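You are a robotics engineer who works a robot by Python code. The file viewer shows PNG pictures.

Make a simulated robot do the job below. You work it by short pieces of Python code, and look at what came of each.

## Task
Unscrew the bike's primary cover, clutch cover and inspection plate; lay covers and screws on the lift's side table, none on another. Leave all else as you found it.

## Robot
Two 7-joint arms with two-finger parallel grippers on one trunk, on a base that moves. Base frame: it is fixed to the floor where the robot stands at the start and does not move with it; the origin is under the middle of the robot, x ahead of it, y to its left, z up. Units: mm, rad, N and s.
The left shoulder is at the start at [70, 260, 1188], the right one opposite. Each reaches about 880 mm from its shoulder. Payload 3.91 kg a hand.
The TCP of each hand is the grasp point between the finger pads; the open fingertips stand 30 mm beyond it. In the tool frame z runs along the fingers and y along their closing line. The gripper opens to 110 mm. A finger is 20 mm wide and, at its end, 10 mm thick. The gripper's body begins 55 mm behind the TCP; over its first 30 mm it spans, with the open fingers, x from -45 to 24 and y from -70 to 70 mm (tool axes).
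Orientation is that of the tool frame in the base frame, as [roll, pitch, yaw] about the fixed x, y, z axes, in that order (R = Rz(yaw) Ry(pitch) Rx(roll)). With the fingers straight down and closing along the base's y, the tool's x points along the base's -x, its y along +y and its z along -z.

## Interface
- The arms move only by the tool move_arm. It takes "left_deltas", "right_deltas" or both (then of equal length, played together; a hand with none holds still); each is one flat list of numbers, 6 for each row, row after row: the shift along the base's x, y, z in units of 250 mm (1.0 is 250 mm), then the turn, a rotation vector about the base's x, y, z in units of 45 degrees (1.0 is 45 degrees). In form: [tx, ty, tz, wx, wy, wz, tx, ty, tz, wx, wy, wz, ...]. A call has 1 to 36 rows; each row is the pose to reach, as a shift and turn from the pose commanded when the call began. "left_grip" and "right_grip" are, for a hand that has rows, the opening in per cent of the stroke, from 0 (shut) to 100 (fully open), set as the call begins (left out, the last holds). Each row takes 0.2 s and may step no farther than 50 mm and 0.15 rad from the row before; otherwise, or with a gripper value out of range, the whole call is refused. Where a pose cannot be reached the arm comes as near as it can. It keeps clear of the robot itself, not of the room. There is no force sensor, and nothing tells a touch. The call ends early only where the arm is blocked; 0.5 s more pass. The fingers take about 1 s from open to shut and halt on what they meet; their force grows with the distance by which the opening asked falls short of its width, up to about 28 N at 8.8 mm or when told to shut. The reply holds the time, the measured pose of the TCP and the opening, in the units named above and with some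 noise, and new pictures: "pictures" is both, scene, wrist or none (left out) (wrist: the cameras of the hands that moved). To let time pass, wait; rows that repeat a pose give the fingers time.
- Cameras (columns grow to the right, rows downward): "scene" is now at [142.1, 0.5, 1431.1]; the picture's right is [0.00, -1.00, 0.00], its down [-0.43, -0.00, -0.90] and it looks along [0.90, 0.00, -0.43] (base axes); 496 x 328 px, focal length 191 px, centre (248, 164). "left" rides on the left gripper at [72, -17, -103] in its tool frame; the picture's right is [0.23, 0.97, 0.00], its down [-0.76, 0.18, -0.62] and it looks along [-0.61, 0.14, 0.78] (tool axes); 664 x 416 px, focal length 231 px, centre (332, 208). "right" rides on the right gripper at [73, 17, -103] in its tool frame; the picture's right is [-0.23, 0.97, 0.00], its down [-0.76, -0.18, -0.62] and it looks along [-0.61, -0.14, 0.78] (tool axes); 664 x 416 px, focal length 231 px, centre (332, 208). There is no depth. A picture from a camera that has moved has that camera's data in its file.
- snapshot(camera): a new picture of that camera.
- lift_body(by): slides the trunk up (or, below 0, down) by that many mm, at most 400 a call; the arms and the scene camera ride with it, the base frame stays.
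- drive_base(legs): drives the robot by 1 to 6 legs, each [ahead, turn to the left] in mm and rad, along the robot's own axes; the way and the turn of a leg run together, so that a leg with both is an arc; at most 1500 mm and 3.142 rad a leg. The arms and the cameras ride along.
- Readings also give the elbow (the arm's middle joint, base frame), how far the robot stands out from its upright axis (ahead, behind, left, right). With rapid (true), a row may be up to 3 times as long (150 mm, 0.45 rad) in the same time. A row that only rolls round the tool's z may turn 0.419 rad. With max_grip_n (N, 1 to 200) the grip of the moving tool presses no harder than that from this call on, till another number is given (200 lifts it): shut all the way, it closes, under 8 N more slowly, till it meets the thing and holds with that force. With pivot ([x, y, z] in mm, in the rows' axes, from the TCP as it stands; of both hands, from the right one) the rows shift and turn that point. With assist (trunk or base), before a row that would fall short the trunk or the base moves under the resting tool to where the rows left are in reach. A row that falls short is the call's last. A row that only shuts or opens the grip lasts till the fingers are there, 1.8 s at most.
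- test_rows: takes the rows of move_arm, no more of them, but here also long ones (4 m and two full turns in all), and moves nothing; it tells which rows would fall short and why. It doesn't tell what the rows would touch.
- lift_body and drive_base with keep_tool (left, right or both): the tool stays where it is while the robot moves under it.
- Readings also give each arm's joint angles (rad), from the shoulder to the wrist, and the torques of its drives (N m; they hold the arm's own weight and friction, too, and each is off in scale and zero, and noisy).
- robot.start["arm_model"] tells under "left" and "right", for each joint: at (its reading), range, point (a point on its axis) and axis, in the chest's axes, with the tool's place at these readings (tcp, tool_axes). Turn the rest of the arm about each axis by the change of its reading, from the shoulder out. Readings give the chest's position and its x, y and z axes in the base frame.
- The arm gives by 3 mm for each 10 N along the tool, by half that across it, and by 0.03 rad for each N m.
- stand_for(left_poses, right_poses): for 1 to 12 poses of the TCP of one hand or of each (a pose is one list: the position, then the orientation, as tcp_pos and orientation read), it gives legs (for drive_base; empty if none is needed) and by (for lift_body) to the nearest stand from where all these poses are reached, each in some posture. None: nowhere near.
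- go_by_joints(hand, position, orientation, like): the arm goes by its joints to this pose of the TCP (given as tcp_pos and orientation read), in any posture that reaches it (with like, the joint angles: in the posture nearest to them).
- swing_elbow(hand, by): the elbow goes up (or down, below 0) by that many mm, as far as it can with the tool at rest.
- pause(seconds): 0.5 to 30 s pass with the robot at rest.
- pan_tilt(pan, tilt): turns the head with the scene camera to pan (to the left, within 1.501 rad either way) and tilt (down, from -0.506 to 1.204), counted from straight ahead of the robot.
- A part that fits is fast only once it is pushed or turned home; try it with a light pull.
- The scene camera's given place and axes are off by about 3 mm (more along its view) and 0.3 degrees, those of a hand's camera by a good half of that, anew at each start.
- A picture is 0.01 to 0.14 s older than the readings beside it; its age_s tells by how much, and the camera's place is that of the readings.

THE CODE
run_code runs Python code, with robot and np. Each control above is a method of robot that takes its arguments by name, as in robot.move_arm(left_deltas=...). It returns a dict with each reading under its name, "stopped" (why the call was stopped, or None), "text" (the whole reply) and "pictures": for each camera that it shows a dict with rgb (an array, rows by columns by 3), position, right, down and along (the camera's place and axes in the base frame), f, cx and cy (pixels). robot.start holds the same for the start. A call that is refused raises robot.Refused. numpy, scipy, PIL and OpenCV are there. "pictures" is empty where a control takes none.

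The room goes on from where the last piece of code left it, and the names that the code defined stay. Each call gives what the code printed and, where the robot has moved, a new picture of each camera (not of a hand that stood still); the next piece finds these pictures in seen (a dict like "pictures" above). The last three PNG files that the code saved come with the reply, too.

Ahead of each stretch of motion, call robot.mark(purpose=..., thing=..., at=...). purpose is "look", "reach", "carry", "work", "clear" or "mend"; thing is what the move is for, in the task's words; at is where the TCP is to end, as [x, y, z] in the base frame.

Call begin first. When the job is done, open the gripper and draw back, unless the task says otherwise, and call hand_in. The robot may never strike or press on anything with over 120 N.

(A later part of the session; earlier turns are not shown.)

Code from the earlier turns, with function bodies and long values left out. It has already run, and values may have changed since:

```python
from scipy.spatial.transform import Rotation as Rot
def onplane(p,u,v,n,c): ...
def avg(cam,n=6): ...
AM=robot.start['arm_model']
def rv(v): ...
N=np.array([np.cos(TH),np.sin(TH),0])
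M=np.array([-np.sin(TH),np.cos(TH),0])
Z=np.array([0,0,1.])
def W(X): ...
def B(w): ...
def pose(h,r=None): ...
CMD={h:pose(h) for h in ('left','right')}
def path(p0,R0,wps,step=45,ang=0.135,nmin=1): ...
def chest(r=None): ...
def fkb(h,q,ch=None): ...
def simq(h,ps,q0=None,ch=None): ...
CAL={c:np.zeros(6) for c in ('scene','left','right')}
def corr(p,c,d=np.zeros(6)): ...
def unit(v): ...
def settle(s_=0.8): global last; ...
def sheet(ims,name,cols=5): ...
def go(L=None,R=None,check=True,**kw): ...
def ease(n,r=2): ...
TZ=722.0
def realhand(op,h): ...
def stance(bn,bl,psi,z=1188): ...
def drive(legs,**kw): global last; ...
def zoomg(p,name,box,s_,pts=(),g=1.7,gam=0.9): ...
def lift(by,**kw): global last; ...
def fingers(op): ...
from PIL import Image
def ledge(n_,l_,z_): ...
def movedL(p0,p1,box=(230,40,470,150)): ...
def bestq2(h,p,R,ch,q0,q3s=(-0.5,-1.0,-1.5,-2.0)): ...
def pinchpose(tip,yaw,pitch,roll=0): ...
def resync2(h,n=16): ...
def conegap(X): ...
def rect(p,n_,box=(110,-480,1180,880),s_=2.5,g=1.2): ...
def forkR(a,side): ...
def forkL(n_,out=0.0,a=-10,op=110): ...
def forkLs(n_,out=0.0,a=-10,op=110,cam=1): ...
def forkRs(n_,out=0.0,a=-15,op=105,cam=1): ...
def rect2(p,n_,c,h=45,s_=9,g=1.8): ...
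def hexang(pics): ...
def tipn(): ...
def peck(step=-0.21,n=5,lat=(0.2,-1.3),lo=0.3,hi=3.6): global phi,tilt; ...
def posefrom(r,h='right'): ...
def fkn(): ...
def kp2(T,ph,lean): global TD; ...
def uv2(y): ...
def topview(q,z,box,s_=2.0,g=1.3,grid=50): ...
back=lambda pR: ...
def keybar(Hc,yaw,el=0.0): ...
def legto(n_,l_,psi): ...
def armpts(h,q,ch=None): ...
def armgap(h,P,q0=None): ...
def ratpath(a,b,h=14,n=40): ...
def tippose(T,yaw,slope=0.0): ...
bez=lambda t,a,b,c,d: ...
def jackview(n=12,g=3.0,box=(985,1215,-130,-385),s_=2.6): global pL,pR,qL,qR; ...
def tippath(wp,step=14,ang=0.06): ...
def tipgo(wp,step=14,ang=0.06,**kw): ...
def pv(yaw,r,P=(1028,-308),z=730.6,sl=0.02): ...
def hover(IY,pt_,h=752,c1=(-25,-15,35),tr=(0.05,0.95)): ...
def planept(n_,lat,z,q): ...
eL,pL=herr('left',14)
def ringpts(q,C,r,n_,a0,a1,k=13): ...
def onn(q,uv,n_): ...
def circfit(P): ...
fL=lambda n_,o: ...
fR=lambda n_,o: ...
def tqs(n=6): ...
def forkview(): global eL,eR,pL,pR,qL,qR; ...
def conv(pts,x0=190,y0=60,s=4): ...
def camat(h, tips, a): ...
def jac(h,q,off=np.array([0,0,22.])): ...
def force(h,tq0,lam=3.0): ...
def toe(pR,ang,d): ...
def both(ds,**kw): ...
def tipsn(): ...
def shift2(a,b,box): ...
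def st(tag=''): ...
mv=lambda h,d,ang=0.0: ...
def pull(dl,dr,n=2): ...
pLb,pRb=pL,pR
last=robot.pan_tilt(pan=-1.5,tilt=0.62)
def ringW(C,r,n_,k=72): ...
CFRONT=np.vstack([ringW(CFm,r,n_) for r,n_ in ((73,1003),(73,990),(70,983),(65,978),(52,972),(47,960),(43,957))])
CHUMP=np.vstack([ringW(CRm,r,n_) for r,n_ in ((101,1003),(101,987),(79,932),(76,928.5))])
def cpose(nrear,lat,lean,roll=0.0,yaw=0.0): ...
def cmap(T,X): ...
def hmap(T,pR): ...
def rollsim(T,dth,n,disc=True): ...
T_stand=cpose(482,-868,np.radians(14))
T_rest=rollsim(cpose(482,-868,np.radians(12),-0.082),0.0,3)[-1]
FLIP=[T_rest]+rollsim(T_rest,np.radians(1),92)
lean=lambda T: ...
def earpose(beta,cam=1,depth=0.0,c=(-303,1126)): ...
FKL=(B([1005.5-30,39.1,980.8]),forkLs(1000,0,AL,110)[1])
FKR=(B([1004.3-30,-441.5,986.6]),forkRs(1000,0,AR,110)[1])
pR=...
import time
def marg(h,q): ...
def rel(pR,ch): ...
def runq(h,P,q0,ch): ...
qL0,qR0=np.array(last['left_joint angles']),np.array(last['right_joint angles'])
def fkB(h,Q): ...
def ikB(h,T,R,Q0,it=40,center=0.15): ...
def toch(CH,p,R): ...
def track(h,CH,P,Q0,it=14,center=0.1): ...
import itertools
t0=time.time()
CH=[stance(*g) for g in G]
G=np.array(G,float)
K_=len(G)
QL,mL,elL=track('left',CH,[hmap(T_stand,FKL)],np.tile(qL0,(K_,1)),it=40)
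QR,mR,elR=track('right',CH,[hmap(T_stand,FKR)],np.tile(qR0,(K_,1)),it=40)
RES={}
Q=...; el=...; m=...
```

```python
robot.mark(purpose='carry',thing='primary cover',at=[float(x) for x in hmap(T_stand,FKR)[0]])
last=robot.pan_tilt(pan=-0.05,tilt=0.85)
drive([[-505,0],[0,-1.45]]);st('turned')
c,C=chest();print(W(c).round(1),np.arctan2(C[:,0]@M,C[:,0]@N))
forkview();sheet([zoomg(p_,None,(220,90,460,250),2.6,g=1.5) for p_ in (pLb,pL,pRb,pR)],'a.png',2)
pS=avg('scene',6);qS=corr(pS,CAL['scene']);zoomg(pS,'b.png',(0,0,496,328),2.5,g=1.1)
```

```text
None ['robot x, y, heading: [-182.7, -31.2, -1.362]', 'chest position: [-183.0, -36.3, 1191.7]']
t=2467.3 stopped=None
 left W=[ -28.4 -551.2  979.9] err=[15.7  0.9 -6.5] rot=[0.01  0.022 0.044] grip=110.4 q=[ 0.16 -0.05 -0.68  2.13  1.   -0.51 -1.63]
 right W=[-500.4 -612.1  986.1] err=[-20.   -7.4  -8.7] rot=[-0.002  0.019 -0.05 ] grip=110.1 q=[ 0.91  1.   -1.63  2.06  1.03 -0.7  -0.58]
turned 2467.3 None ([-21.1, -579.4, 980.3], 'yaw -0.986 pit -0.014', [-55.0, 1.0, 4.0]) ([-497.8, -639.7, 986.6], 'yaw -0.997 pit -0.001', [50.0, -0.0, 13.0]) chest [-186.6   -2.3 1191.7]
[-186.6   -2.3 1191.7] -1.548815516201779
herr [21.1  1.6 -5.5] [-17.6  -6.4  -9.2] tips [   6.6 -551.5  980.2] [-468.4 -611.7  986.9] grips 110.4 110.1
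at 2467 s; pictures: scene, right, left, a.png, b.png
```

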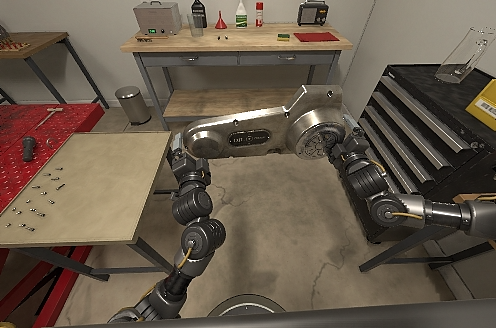

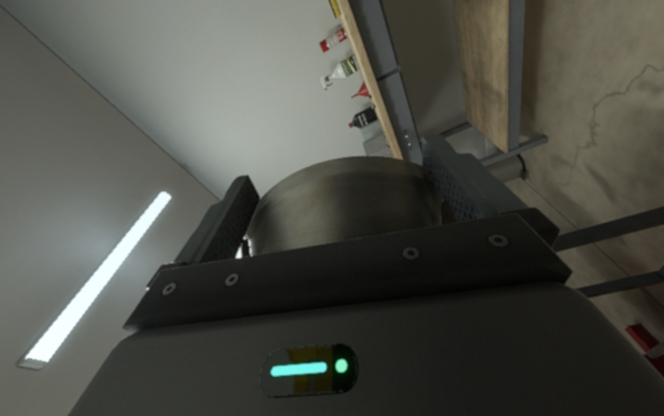

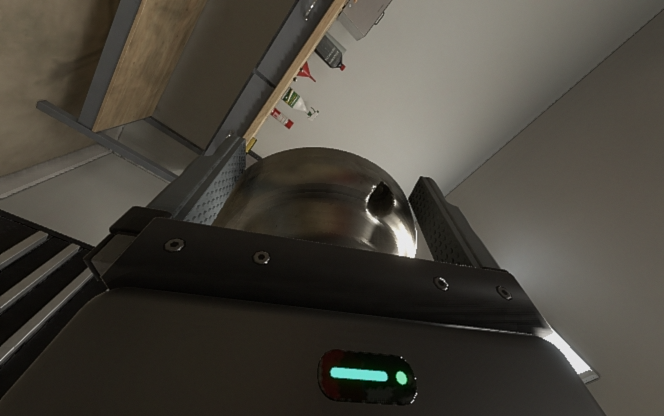

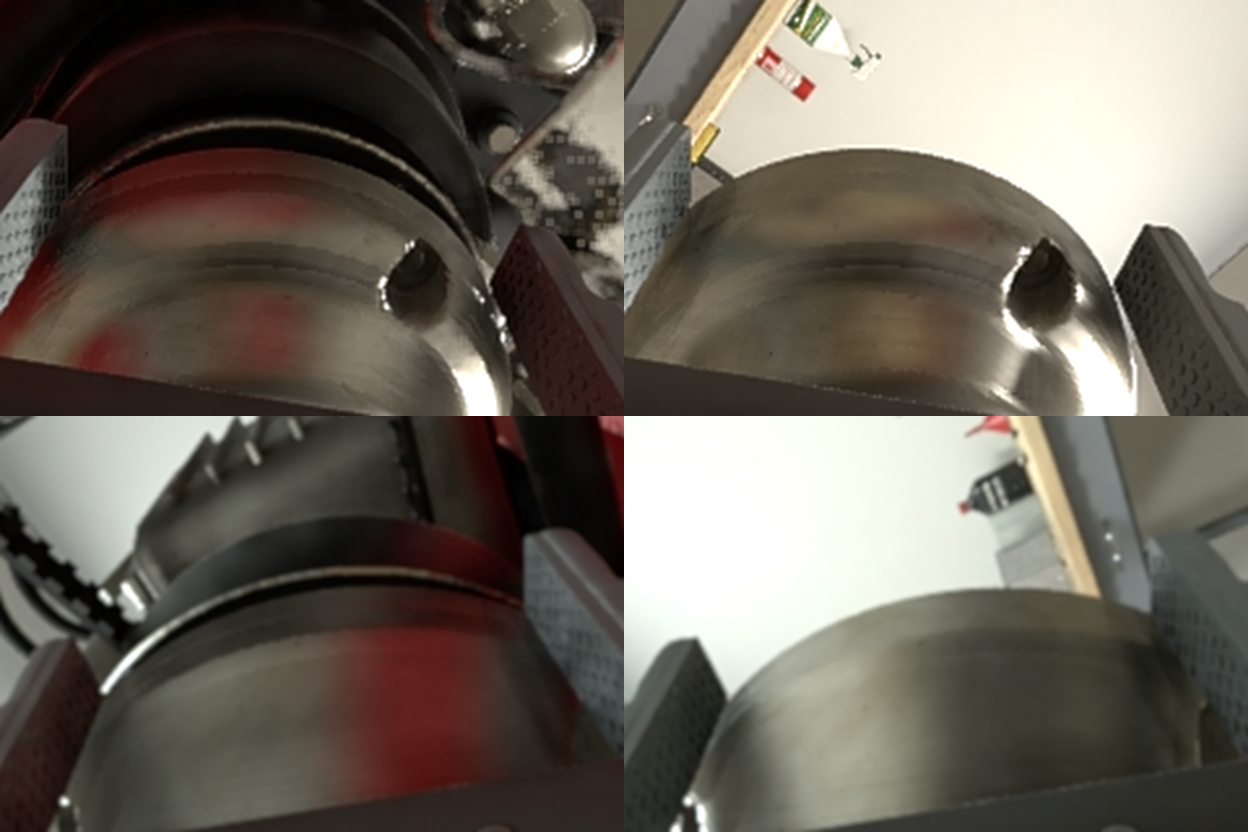

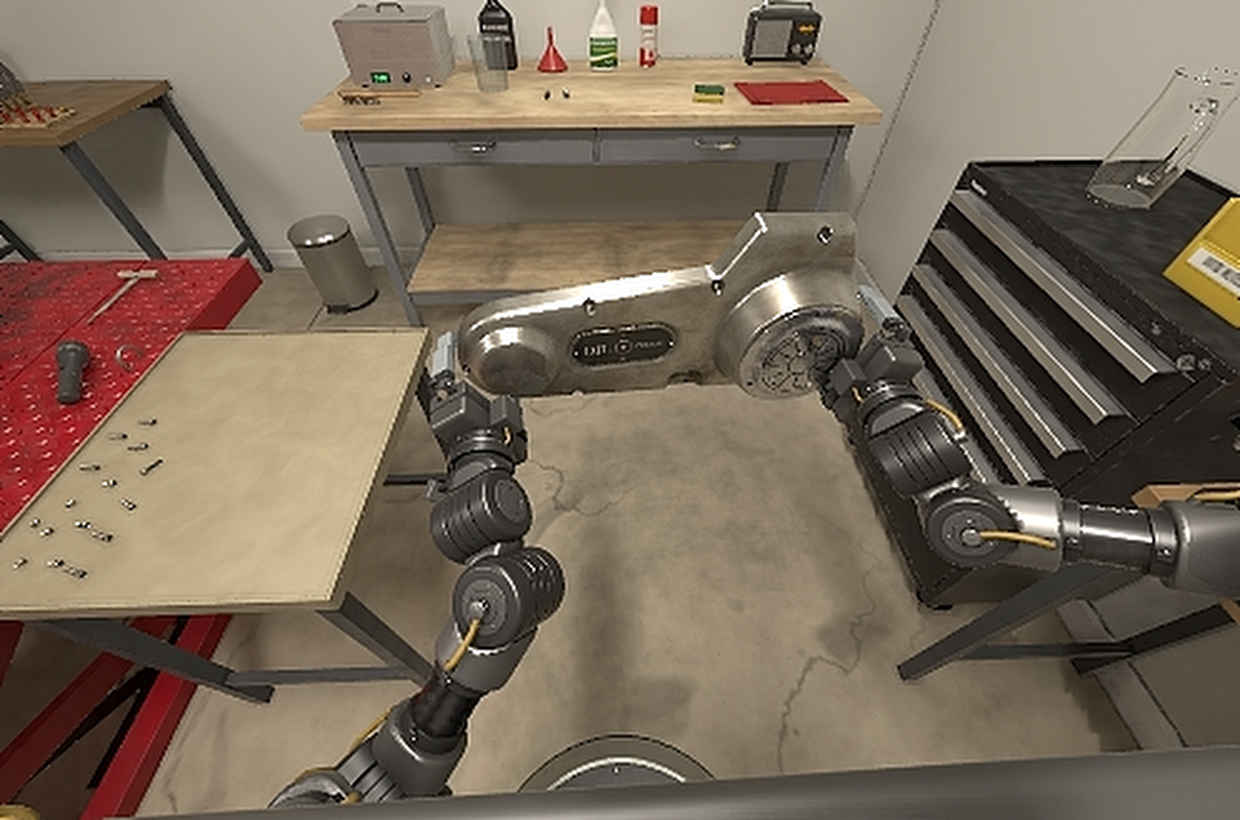

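```python
for nm,(x,y),z in (('leg',(903,680),0),('leg2',(1078,672),0),('caster',(928,608),0),('top corner z750',(1135,495),750),('top corner z850',(1135,495),850),('chest top z950',(970,162),950),('chest top z950',(1235,372),950),('tab leg',(268,700),0),('tab c1',(330,606),722),('tab c2',(430,330),722),('tab c3',(185,332),722)):
    print(nm,W(onplane(qS,x/2.5,y/2.5,Z,z)).round())
print(W(np.array(last['right_elbow'])).round(),W(np.array(last['left_elbow'])).round(),last['stands out'])
pp=Image.fromarray(topview(qS,722,(150,800,-330,-1050),1.5,g=1.1));pp.save('a.png')
```

```text
leg [-931. -406.    0.]
leg2 [-1399.  -410.     0.]
caster [-1080.  -585.     0.]
top corner z750 [-1005.  -504.   750.]
top corner z850 [-879. -447.  850.]
chest top z950 [-1031. -1270.   950.]
chest top z950 [-1031.  -573.   950.]
tab leg [ 705. -411.    0.]
tab c1 [ 211. -380.  722.]
tab c2 [ 212. -982.  722.]
tab c3 [ 754. -993.  722.]
[-740. -264. 1048.] [  35. -148.  823.] [634.0, 284.0, 324.0, 631.0]
at 2467 s; pictures: a.png
```

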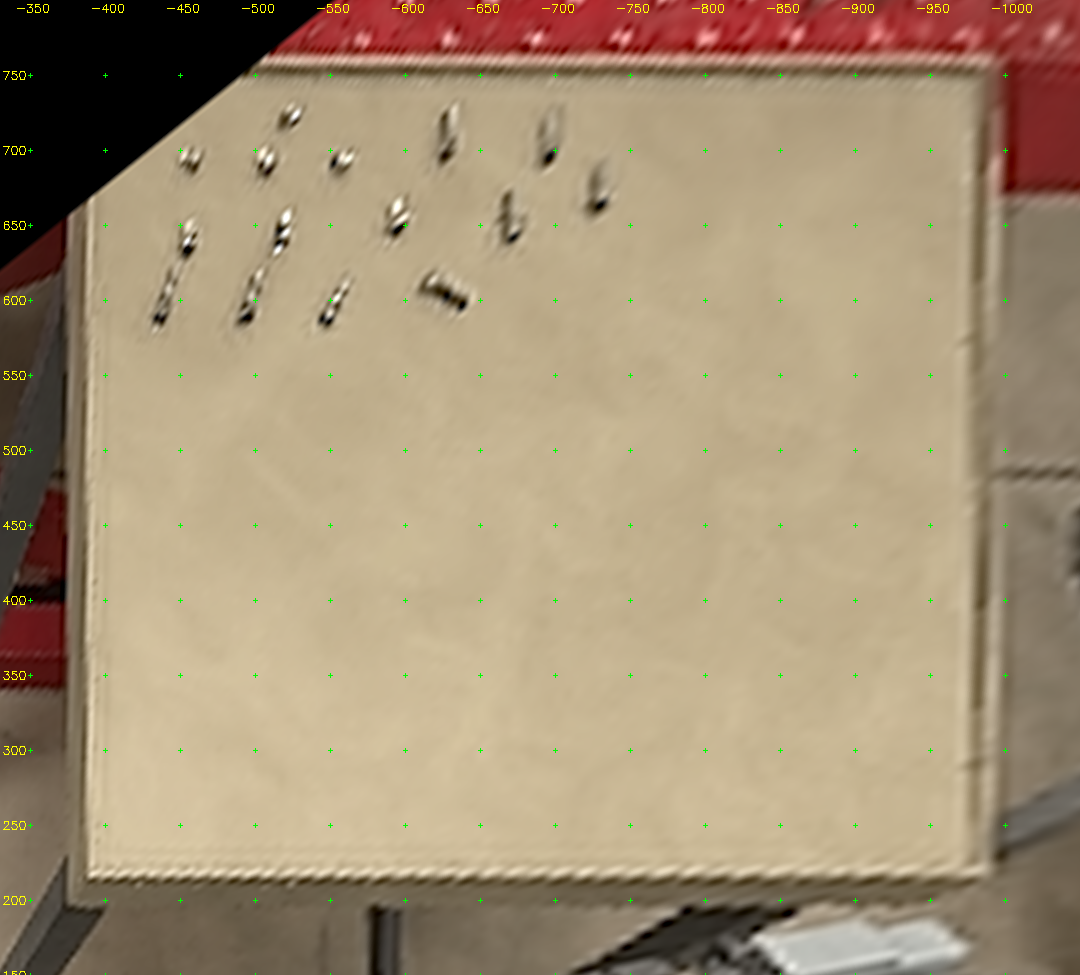

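```python
robot.mark(purpose='carry',thing='primary cover',at=[float(x) for x in hmap(T_stand,FKR)[0]])
lift(100)
drive([[582,0],[88,1.25]]);st('there')
c,C=chest();print(W(c).round(1),np.arctan2(C[:,0]@M,C[:,0]@N))
forkview();sheet([zoomg(p_,None,(220,90,460,250),2.6,g=1.3) for p_ in (pLb,pL,pRb,pR)],'a.png',2)
pS=avg('scene',6);qS=corr(pS,CAL['scene']);zoomg(pS,'b.png',(0,0,496,328),2.5,g=1.1)
Image.fromarray(topview(qS,722,(150,800,-330,-1050),1.5,g=1.1)).save('c.png')
```

```text
None [-0.1 -1.5 99. ]
t=2469.3 stopped=None
 left W=[ -26.8 -552.2 1079.6] err=[17.3 -0.  -6.8] rot=[0.011 0.022 0.045] grip=110.4 q=[ 0.16 -0.05 -0.69  2.13  1.01 -0.51 -1.63]
 right W=[-498.8 -612.7 1085.6] err=[-18.4  -8.   -9.2] rot=[ 0.     0.019 -0.048] grip=110.1 q=[ 0.91  1.   -1.63  2.06  1.02 -0.7  -0.57]
None ['robot x, y, heading: [-6.8, -651.4, -0.132]', 'chest position: [-3.8, -653.4, 1290.3]']
t=2476.1 stopped=None
 left W=[ 447.6 -672.1 1081. ] err=[ 6.  18.3 -5. ] rot=[-0.017  0.017  0.045] grip=110.4 q=[ 0.16 -0.05 -0.69  2.14  1.01 -0.51 -1.63]
 right W=[  346.4 -1137.1  1086. ] err=[  0.8 -17.8  -8.5] rot=[-0.018  0.007 -0.051] grip=110.1 q=[ 0.91  1.   -1.63  2.06  1.02 -0.7  -0.58]
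there 2476.1 None ([476.6, -677.2, 1079.0], 'yaw -0.171 pit -0.014', [-18.0, -53.0, 5.0]) ([375.4, -1146.6, 1085.4], 'yaw -0.262 pit -0.002', [14.0, 45.0, 14.0]) chest [-122.8 -641.8 1290.3]
[-122.8 -641.8 1290.3] -0.31685518613677
herr [ 6.2 17.9 -4.3] [  1.5 -19.2  -9.5] tips [ 478.6 -673.2 1081. ] [  377.6 -1139.1  1086.3] grips 110.4 110.1
at 2476 s; pictures: scene, right, left, a.png, b.png, c.png
```

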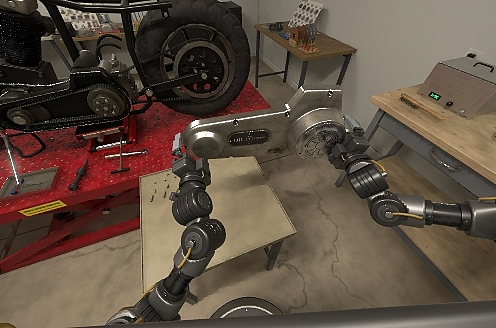

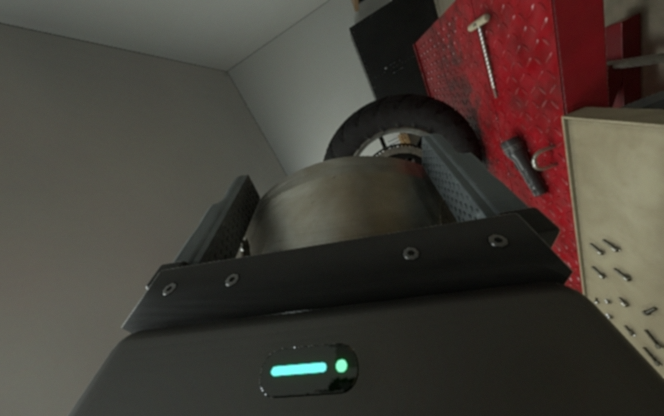

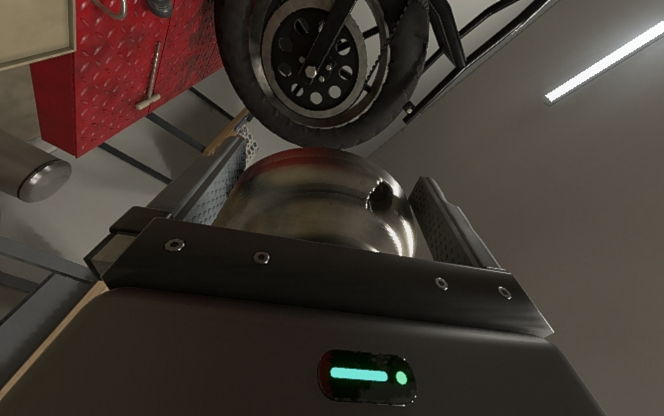

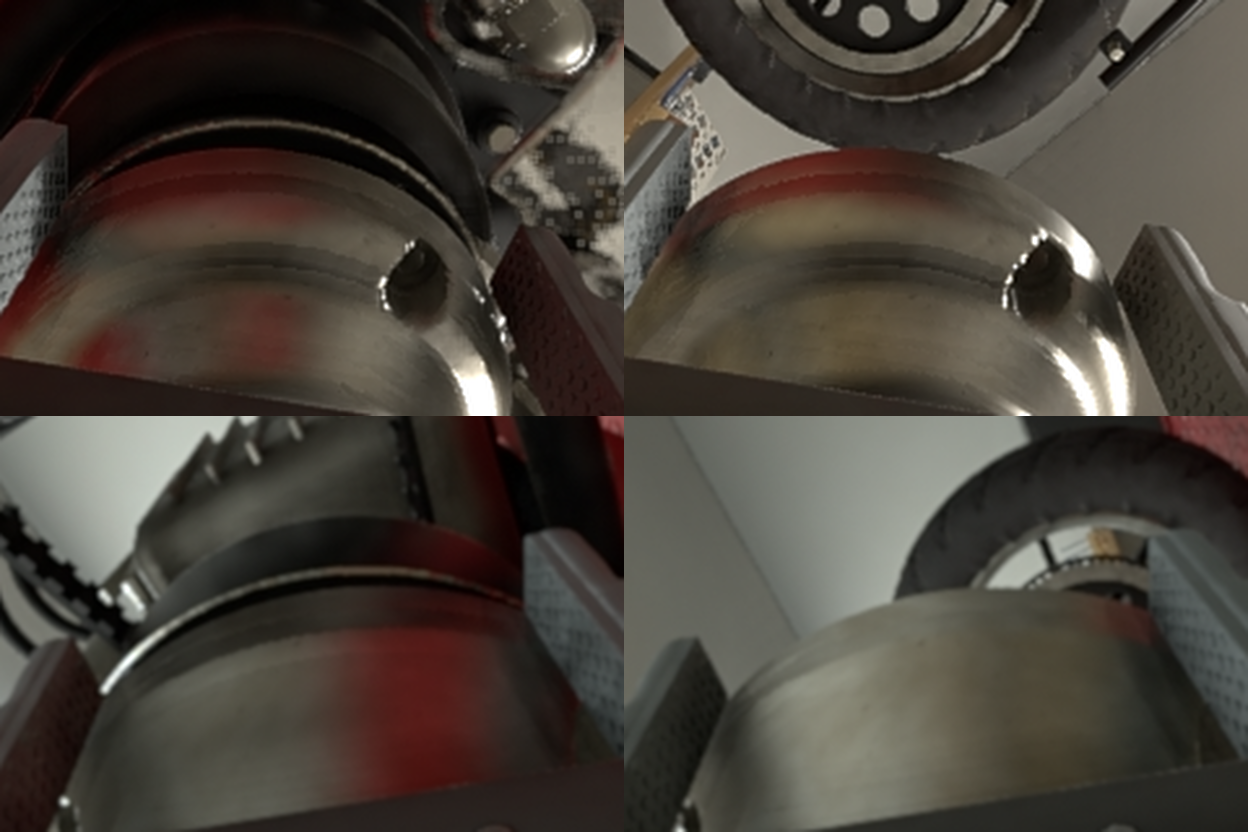

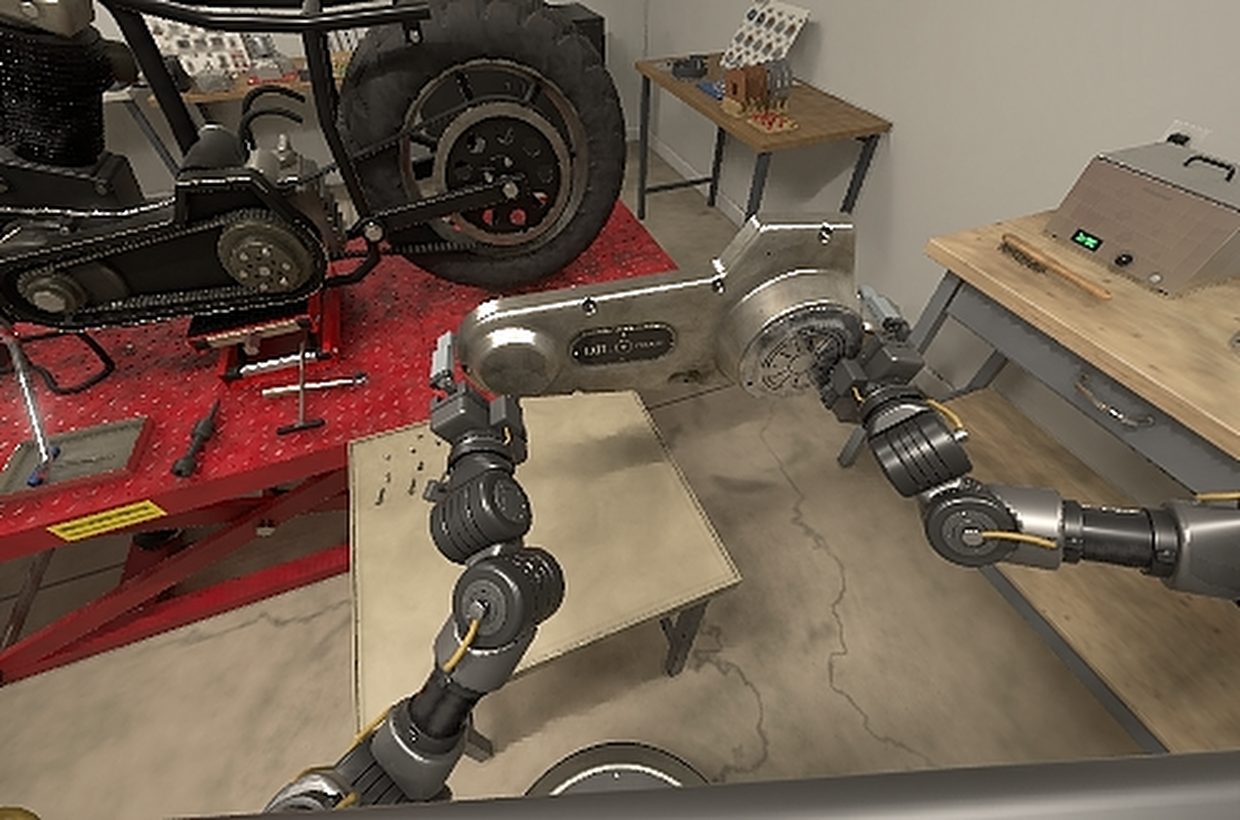

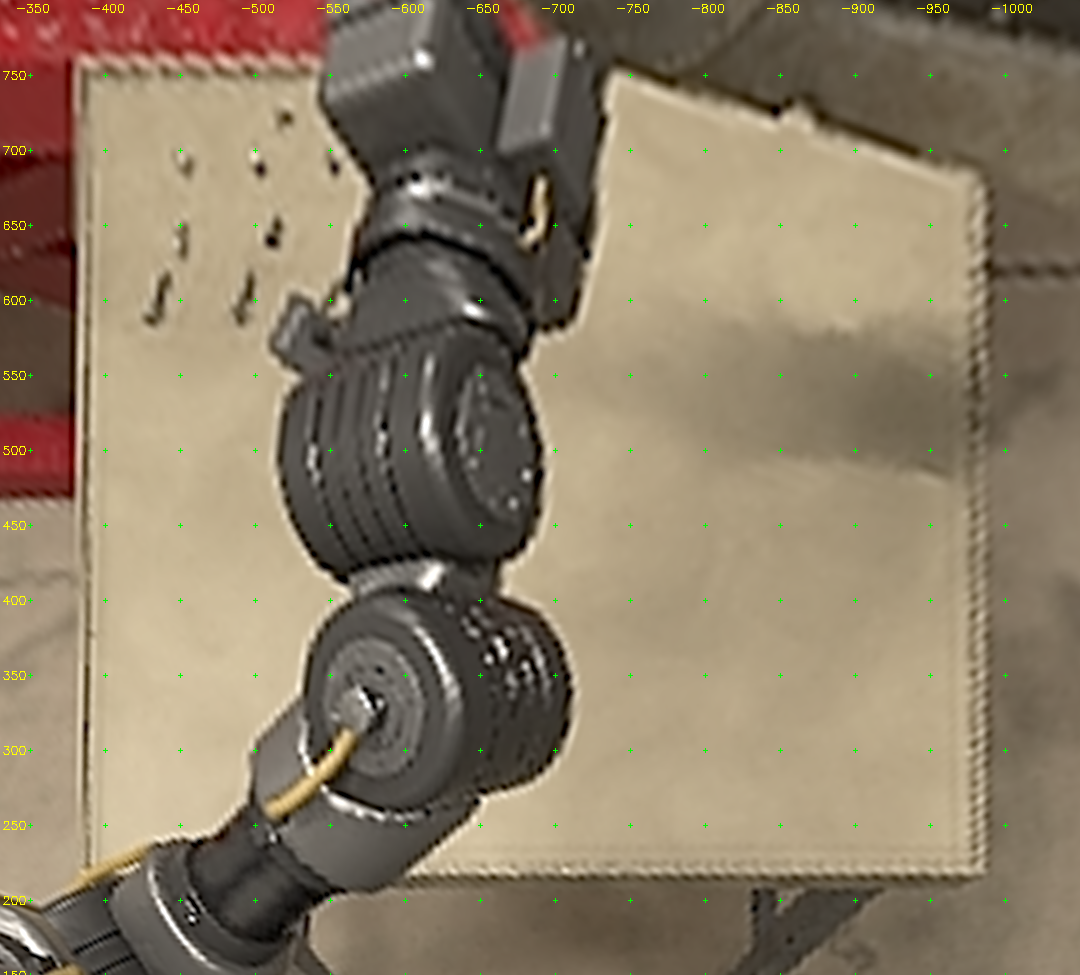

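```python
def Tfit():
    A=[];Bm=[]
    for h,FK in (('left',FKL),('right',FKR)):
        t,R,_=fkb(h,np.array(last[h+'_joint angles']));p,R2=pose(h);A.append((W(FK[0]+25*FK[1][:,2]),W(FK[1][:,2])));Bm.append((W((t+p)/2+25*R[:,2]),W(R[:,2])))
    def fr(X):
        y=unit(X[0][0]-X[1][0]);x=X[0][1]+X[1][1];x=unit(x-y*(x@y));return (X[0][0]+X[1][0])/2,np.stack([x,y,np.cross(x,y)],1),np.linalg.norm(X[0][0]-X[1][0])
    a,Ra,da=fr(A);b,Rb,db=fr(Bm);Q=Rb@Ra.T;return (b-Q@a,Q),db-da
def Tinv(T): return -T[1].T@T[0],T[1].T
def Tmul(A,Bm): return A[1]@Bm[0]+A[0],A[1]@Bm[1]
def Tmix(A,Bm,u,piv=np.array([990,-200,1000.])):
    Q=rv(Rot.from_matrix(Bm[1]@A[1].T).as_rotvec()*u)@A[1];p=cmap(A,piv)*(1-u)+cmap(Bm,piv)*u;return p-Q@piv,Q
Tn,dd=Tfit();print('lean',lean(Tn),dd,cmap(Tn,np.array([1003,-351,907.])).round(1))
PRE={h:hmap(Tinv(Tn),CMD[h]) for h in CMD}
for h,FK in (('left',FKL),('right',FKR)): print(h,W(PRE[h][0]-FK[0]).round(1),W(Rot.from_matrix(PRE[h][1]@FK[1].T).as_rotvec()).round(3))
def hpts(h,pR,op=110): return W(pR[0]+np.vstack([realhand(op,h),fingers(op)])@pR[1].T)
ch=chest();qL0,qR0=np.array(last['left_joint angles']),np.array(last['right_joint angles'])
def spinF(pR,ang,c=(-11,1008.)):
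    D=rv(N*ang);o=B([1000,*c]);return o+D@(pR[0]-o),D@pR[1]
print('spin check',W(spinF(FKL,0.55)[0]).round(1))
for yaw in (0,0.08,0.16):
    T1=cpose(478,-868,np.radians(12),0,yaw);T2=rollsim(cpose(478,-868,np.radians(12),-0.082,yaw),0.0,3)[-1];FLp=[T2]+rollsim(T2,np.radians(1),90)
    Ts=[Tmix(Tn,T1,u) for u in np.linspace(0,1,8)]
    o=[runq(h,[hmap(T,PRE[h]) for T in Ts],q0,ch) for h,q0 in (('left',qL0),('right',qR0))]
    r2=runq('left',[hmap(T2,spinF(FKL,0.56))],o[0]['q'],ch)
    print('yaw',yaw,[(r['err'],r['m'],r['el'],r['q'].round(2).tolist()) for r in o+[r2]])
    print('   low',hpts('left',hmap(T1,FKL))[:,2].min()-TZ,hpts('right',hmap(T1,FKR))[:,2].min()-TZ,hpts('left',hmap(T2,spinF(FKL,0.56)))[:,2].min()-TZ,hpts('right',hmap(T2,FKR))[:,2].min()-TZ)
    T=FLp[85];print('   lean',lean(T2),lean(T),'disc',cmap(T,np.array([923,-351,1008.])).round(),'plate',cmap(T,np.array([976,-141,1012.])).round(),'dome',cmap(T,np.array([957,-11,1008.])).round(),'ear',cmap(T,np.array([990,-303,1126.])).round())
    for beta in (50,60):
        e=earpose(beta,1);Q0,_,_=track('left',[ch],[hmap(T2,e)],np.array([[1.2,0.45,-1.6,1.1,-0.35,0.5,1.2]]),it=40);Q,m,el=track('left',[ch],[hmap(T,e) for T in FLp[::10]],Q0[0],it=10);print('   beta',beta,m[:,0].round(2),Q[0,0].round(2),Q[-1,0].round(2),el[-1,0].round())
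```

```text
lean -0.47572240839026336 -1.6615362697267528 [  392.3 -1057.4  1006. ]
left [ -1.8 -20.9   5.9] [ 0.    -0.008 -0.004]
right [-4.8 20.3  8.6] [ 0.    -0.008 -0.004]
spin check [ 975.5   45.9 1011. ]
yaw 0 [(np.float64(0.0), np.float64(0.34), [51.0, -331.0, 921.0], [-0.07, 0.28, -0.54, 1.57, 0.8, -0.21, -0.8]), (np.float64(0.0), np.float64(0.41), [63.0, -1068.0, 1009.0], [0.72, 0.31, -1.7, 1.11, 0.75, -0.38, -0.23]), (np.float64(0.0), np.float64(0.62), [64.0, -294.0, 933.0], [-0.07, 0.39, -0.61, 1.56, 0.85, -0.24, -1.16])]
   low 10.576983424602304 13.645459624789737 6.138262643311123 20.645529151687697
   lean -12.000001316278382 71.81619412324667 disc [ 321. -853.  745.] plate [ 363. -642.  771.] dome [ 379. -516.  735.] ear [ 237. -781.  837.]
   beta 50 [0.86 0.95 0.81 0.65 0.53 0.47 0.48 0.55 0.66 0.72] [ 1.26  0.46 -1.61  1.19 -0.53  0.42  1.23] [ 0.13  0.41 -1.48  1.68  0.74  0.07 -1.02] [ 110. -313.  935.]
   beta 60 [0.9  0.98 0.85 0.71 0.61 0.56 0.57 0.62 0.72 0.87] [ 1.14  0.5  -1.51  1.2  -0.41  0.45  1.18] [ 0.2   0.48 -1.48  1.65  0.58  0.19 -0.93] [ 138. -300.  947.]
yaw 0.08 [(np.float64(0.0), np.float64(0.34), [27.0, -350.0, 916.0], [-0.12, 0.21, -0.55, 1.61, 0.91, -0.19, -0.88]), (np.float64(0.0), np.float64(0.41), [67.0, -1076.0, 1016.0], [0.75, 0.33, -1.72, 1.09, 0.7, -0.3, -0.19]), (np.float64(0.0), np.float64(0.51), [36.0, -312.0, 925.0], [-0.13, 0.32, -0.61, 1.6, 0.96, -0.23, -1.25])]
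   low 10.576983424602304 13.645459624789737 6.138262643311123 20.645529151687697
   lean -12.000001316278382 71.81619412324643 disc [ 320. -866.  745.] plate [ 345. -652.  771.] dome [ 351. -525.  735.] ear [ 231. -800.  837.]
   beta 50 [0.9  0.95 0.75 0.61 0.51 0.47 0.49 0.57 0.65 0.66] [ 1.22  0.5  -1.56  1.3  -0.51  0.28  1.28] [ 0.09  0.32 -1.46  1.64  0.81  0.04 -1.08] [  86. -342.  923.]
   beta 60 [0.94 0.97 0.79 0.67 0.58 0.54 0.56 0.63 0.74 0.79] [ 1.09  0.54 -1.45  1.31 -0.38  0.31  1.21] [ 0.15  0.39 -1.46  1.62  0.64  0.14 -0.99] [ 116. -323.  934.]
yaw 0.16 [(np.float64(0.0), np.float64(0.34), [3.0, -372.0, 914.0], [-0.16, 0.14, -0.55, 1.63, 1.01, -0.15, -0.95]), (np.float64(0.0), np.float64(0.41), [71.0, -1081.0, 1022.0], [0.77, 0.34, -1.73, 1.06, 0.65, -0.2, -0.15]), (np.float64(0.0), np.float64(0.41), [9.0, -334.0, 920.0], [-0.18, 0.24, -0.61, 1.64, 1.06, -0.19, -1.33])]
   low 10.576983424602304 13.64545962478985 6.138262643311236 20.64552915168781
   lean -12.000001316278386 71.81619412324649 disc [ 321. -878.  745.] plate [ 328. -663.  771.] dome [ 324. -537.  735.] ear [ 226. -820.  837.]
   beta 50 [0.94 0.88 0.71 0.58 0.5  0.48 0.52 0.56 0.56 0.59] [ 1.18  0.54 -1.51  1.4  -0.5   0.15  1.33] [ 0.06  0.22 -1.45  1.57  0.88  0.03 -1.12] [  64. -374.  915.]
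   beta 60 [0.97 0.89 0.74 0.63 0.56 0.54 0.57 0.65 0.76 0.7 ] [ 1.04  0.57 -1.41  1.41 -0.36  0.18  1.24] [ 0.11  0.3  -1.44  1.58  0.7   0.12 -1.04] [  93. -351.  923.]
at 2476 s; pictures: none, as the robot has not moved
```

```python
YW=0.10;T1=cpose(482,-862,np.radians(12),0,YW);up=lambda T,d:(T[0]+[0,0,d],T[1])
Ta=up(T1,16);us=ease(17,4);Ts=[]
for u in us:
    T=Tmix(Tn,Ta,u);Ts.append(up(T,25*np.sin(np.pi*u)))
robot.mark(purpose='carry',thing='primary cover',at=[float(x) for x in hmap(T1,FKR)[0]])
go(L=[hmap(T,PRE['left']) for T in Ts],R=[hmap(T,PRE['right']) for T in Ts]);settle(0.5)
def cst(tag=''):
    T,dd=Tfit();print(tag,last['time'],'lean %.1f'%lean(T),'span %.1f'%dd,'rear low',(lambda P:P[P[:,2].argmin()].round(1))(cmap(T,CHUMP)),'front low',(lambda P:P[P[:,2].argmin()].round(1))(cmap(T,CFRONT)),'dev',[W(fkb(h,np.array(last[h+'_joint angles']))[0]-CMD[h][0]).round(1).tolist() for h in CMD]);return T
Tm=cst();print(last['left_elbow'],last['right_elbow'],last['left_joint torques'],last['right_joint torques'])
forkview();sheet([zoomg(p_,None,(220,90,460,250),2.6,g=1.3) for p_ in (pLb,pL,pRb,pR)],'a.png',2)
pS=avg('scene',6);qS=corr(pS,CAL['scene']);zoomg(pS,'b.png',(110,110,310,260),6,g=1.1)
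```

```text
t=2479.9 stopped=None
 left W=[ 432.4 -479.9  816.3] err=[-0.7 15.9 -5.7] rot=[-0.012  0.013  0.034] grip=110.4 q=[-0.15  0.22 -0.52  1.67  0.95 -0.23 -0.91]
 right W=[ 481.9 -954.1  823.2] err=[  7.2 -20.8  -8. ] rot=[-0.026  0.004 -0.038] grip=110.4 q=[ 0.77  0.34 -1.7   1.09  0.67 -0.31 -0.2 ]
 2480.4 lean -12.1 span -1.6 rear low [ 483.6 -865.3  739.4] front low [ 454.3 -526.4  765.8] dev [[-1.1, 16.3, -5.5], [6.2, -21.1, -7.5]]
[76.5, -335.0, 918.6] [265.3, -1047.6, 1023.7] [15.54, -10.87, -13.72, 14.0, -9.61, 4.03, -0.9] [15.91, -30.42, 0.28, 20.54, 1.21, 7.07, 0.39]
herr [-1.7 16.5 -4.7] [  5.5 -20.7  -8.5] tips [ 462.3 -479.8  816.5] [ 511.2 -954.4  823.9] grips 110.4 110.4
at 2480 s; pictures: scene, right, left, a.png, b.png
```

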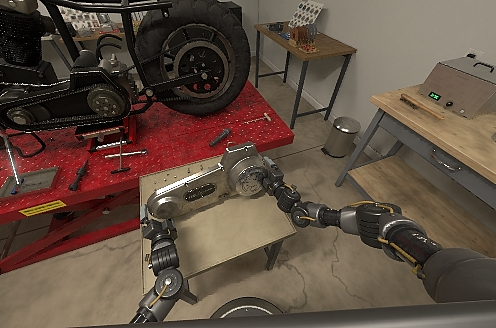

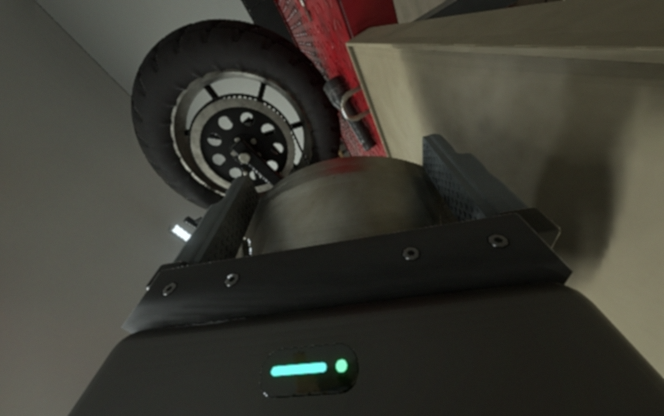

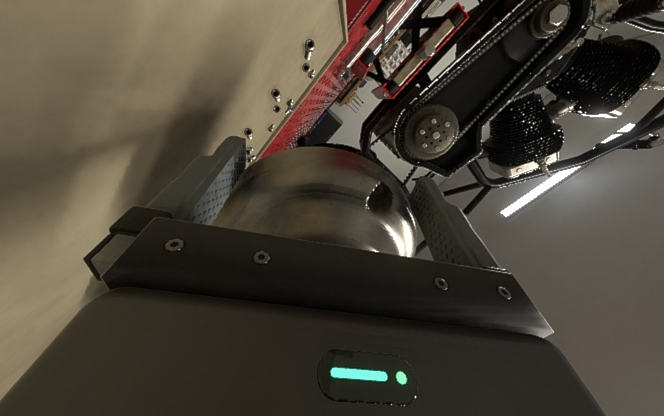

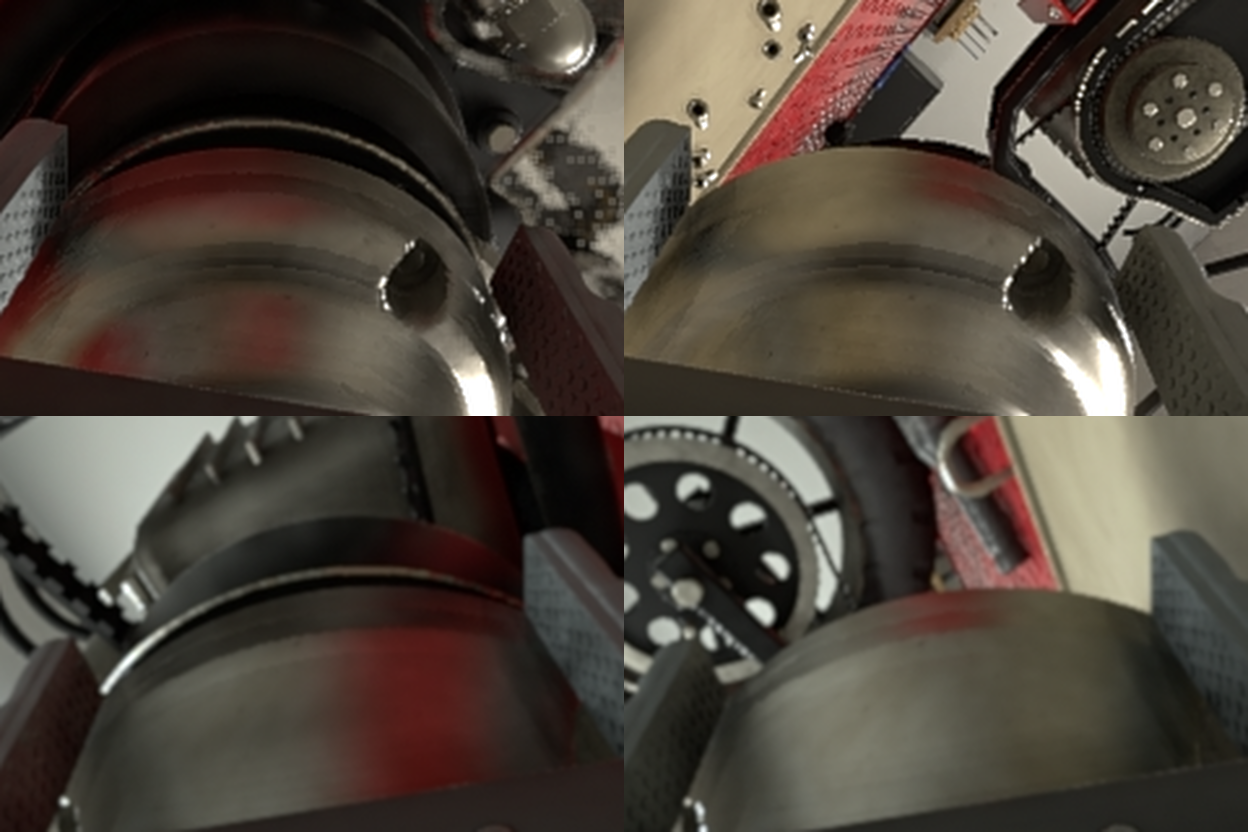

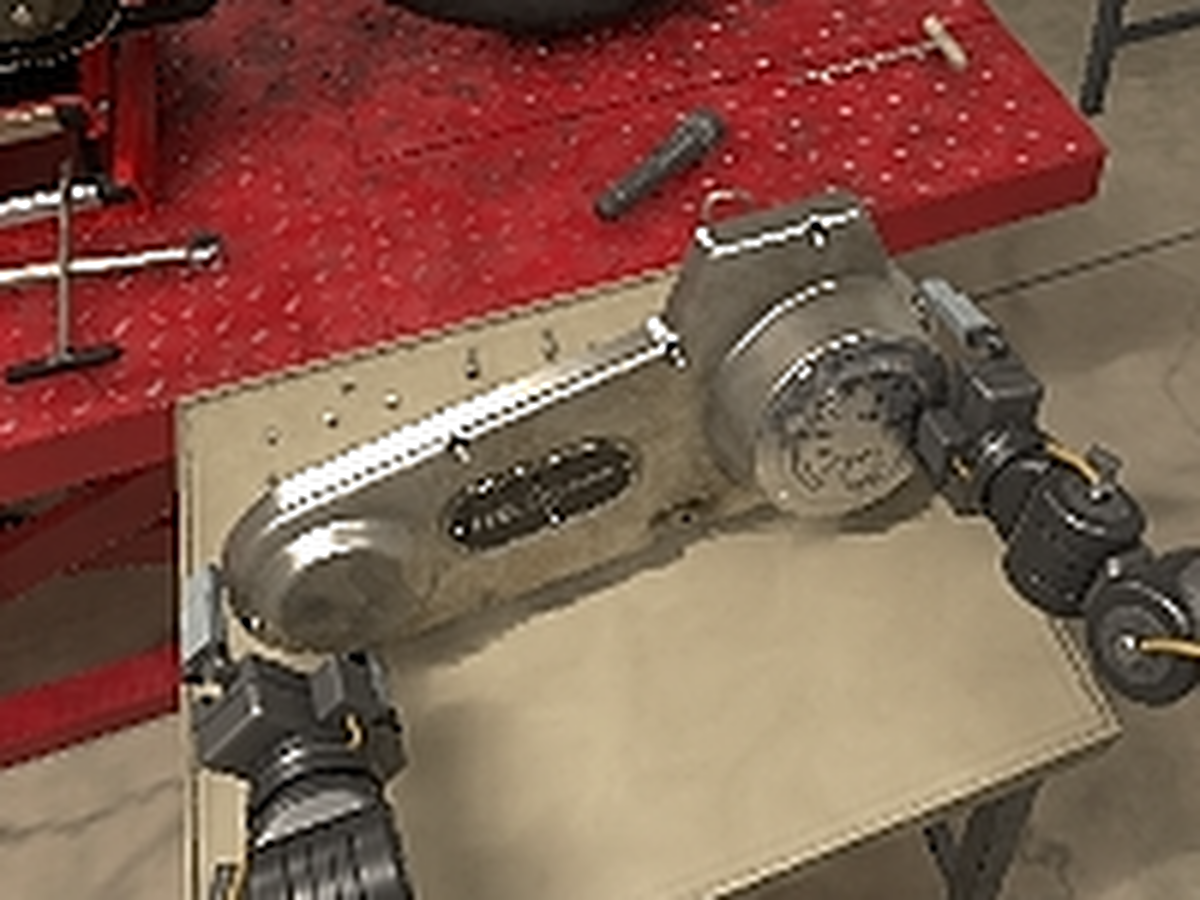

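```python
def fk_(h,T,pre,spin=0.0):
    FK=FKL if h=='left' else FKR
    if spin: FK=spinF(FK,spin,(-11,1008.) if h=='left' else (-351,1008.))
    return hmap(T,(FK[0]+B(pre),rv(B([0,-0.008,-0.004]))@FK[1]))
pl0,pr0=np.array([-1.8,-20.9,5.9]),np.array([-4.8,20.3,8.6])
robot.mark(purpose='carry',thing='primary cover',at=[float(x) for x in hmap(T1,FKR)[0]])
zs=(13,8,3.5,0.5,-1.5)
go(L=[fk_('left',up(T1,z),pl0) for z in zs],R=[fk_('right',up(T1,z),pr0) for z in zs],quiet=True);cst('down');print(last['right_joint torques'])
pl1,pr1=np.array([-0.5,-9,4.2]),np.array([-2.2,9.5,1.5])
us=(0.3,0.65,1)
go(L=[fk_('left',up(T1,-1.5),pl0+(pl1-pl0)*u) for u in us],R=[fk_('right',up(T1,-1.5),pr0+(pr1-pr0)*u) for u in us],quiet=True);settle(0.5);Tm=cst('eased');print(last['left_joint torques'],last['right_joint torques'])
forkview();sheet([zoomg(p_,None,(220,90,460,250),2.6,g=1.3) for p_ in (pLb,pL,pRb,pR)],'a.png',2);zoomg(pR,'b.png',(364,60,664,360),3,g=1.5)
```

```text
down 2481.9 lean -12.0 span -1.1 rear low [ 483.5 -864.8  722.1] front low [ 454.6 -525.9  749. ] dev [[-1.0, 16.7, -6.4], [7.0, -21.6, -8.5]]
[15.17, -31.95, -0.27, 20.56, 1.9, 7.13, 0.37]
eased 2483.5 lean -11.8 span -1.0 rear low [ 482.9 -861.9  717.9] front low [ 453.4 -523.4  747.9] dev [[-3.3, 7.5, -3.3], [3.4, -9.2, -5.1]]
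[10.47, -2.86, -4.47, 11.49, -3.56, 3.17, -0.47] [16.23, -14.29, 1.86, 10.45, 3.21, 3.38, 0.34]
herr [-0.4  6.2 -2.8] [ 3.3 -9.2 -7.4] tips [ 463.3 -478.2  798.9] [ 511.  -953.5  800. ] grips 110.2 110.4
at 2483 s; pictures: scene, right, left, a.png, b.png
```

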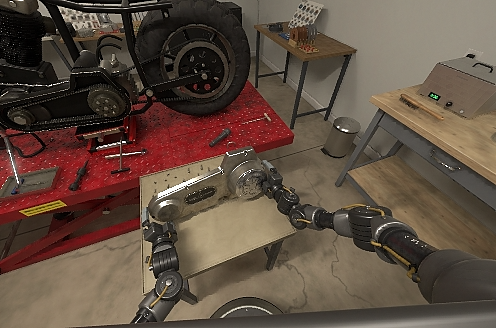

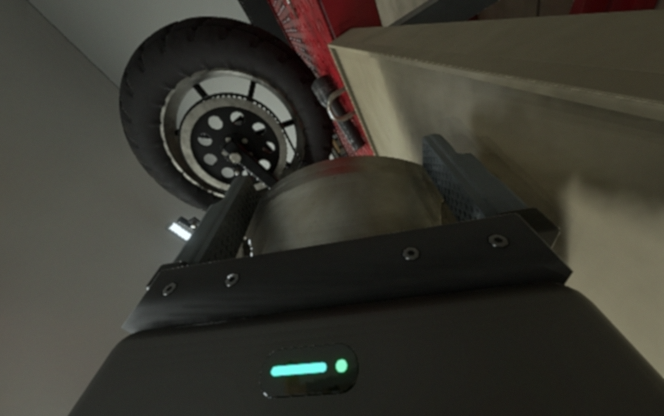

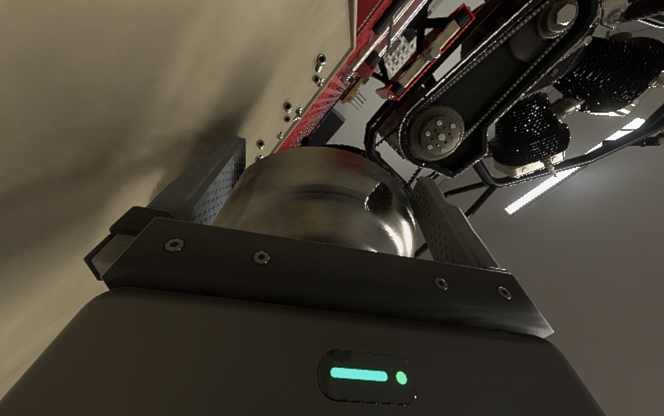

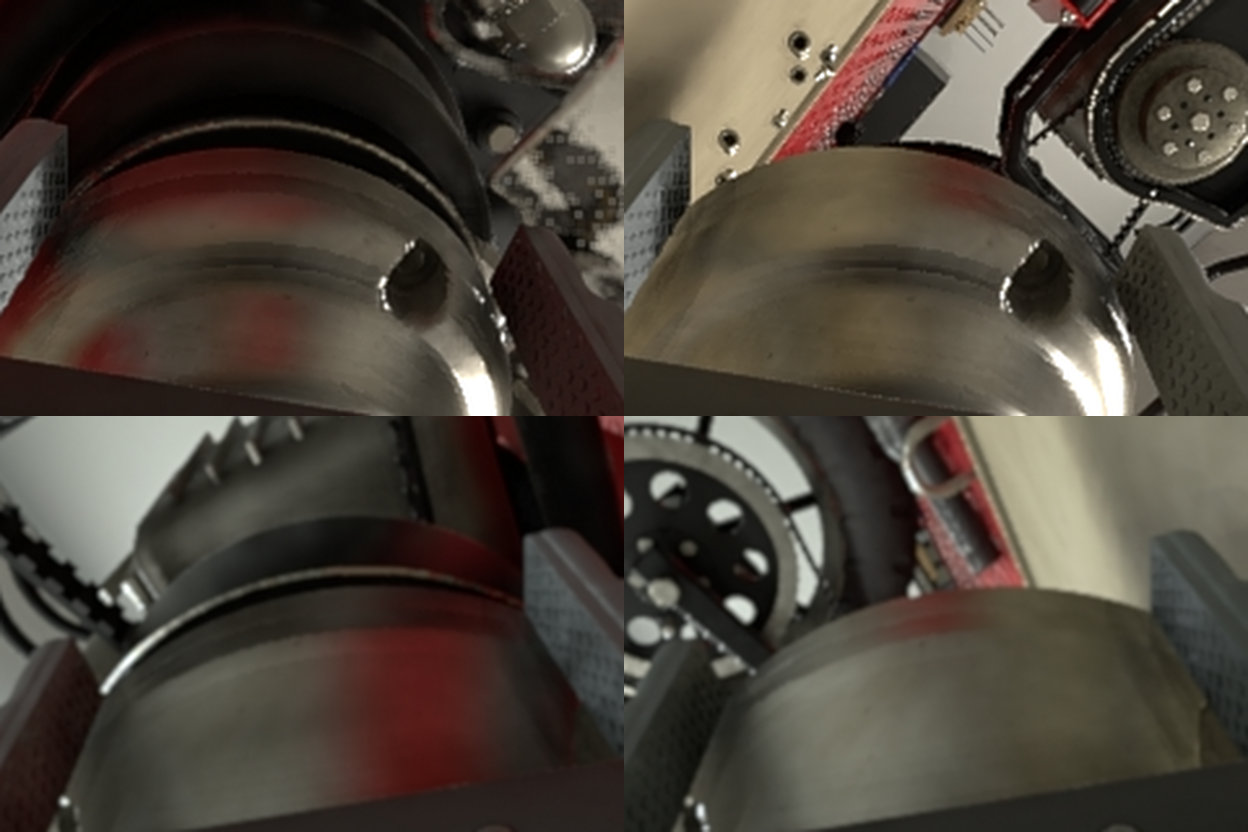

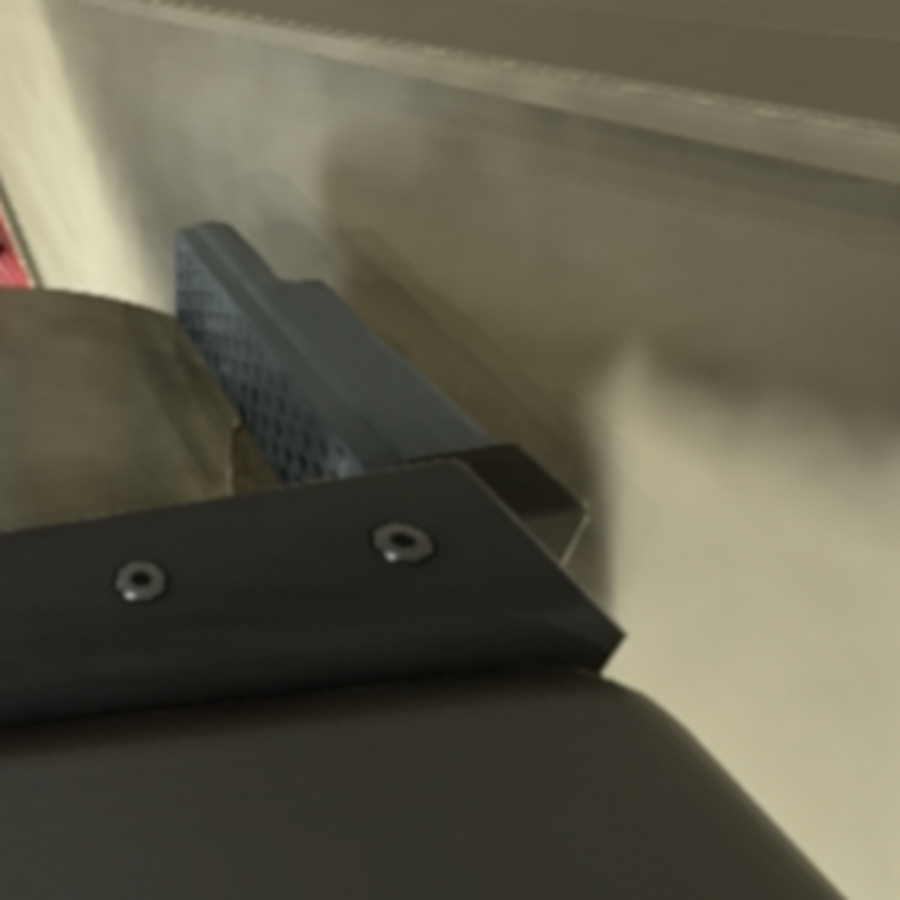

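```python
for z in (-4,-6.5):
    go(L=[fk_('left',up(T1,z),pl1)],R=[fk_('right',up(T1,z),pr1)],quiet=True);Tm=cst('z %g'%z);print(last['right_joint torques'])
    if W(fkb('right',np.array(last['right_joint angles']))[0]-CMD['right'][0])[2]>-2.2: break
forkview();sheet([zoomg(p_,None,(220,90,460,250),2.6,g=1.3) for p_ in (pLb,pL,pRb,pR)],'a.png',2);zoomg(pR,'b.png',(364,60,664,360),3,g=1.5)
```

```text
z -4 2484.1 lean -11.5 span -1.6 rear low [ 483.6 -861.4  718.1] front low [ 453.5 -522.7  745.8] dev [[-2.3, 7.6, -3.0], [3.4, -7.0, -1.3]]
[13.22, -13.72, 1.19, 9.13, 1.86, 3.11, 0.46]
herr [-2.1  7.  -3.3] [ 3.2 -8.1 -4.7] tips [ 461.6 -477.4  796. ] [ 510.9 -952.5  800.3] grips 110.2 110.4
at 2484 s; pictures: scene, a.png, b.png
```

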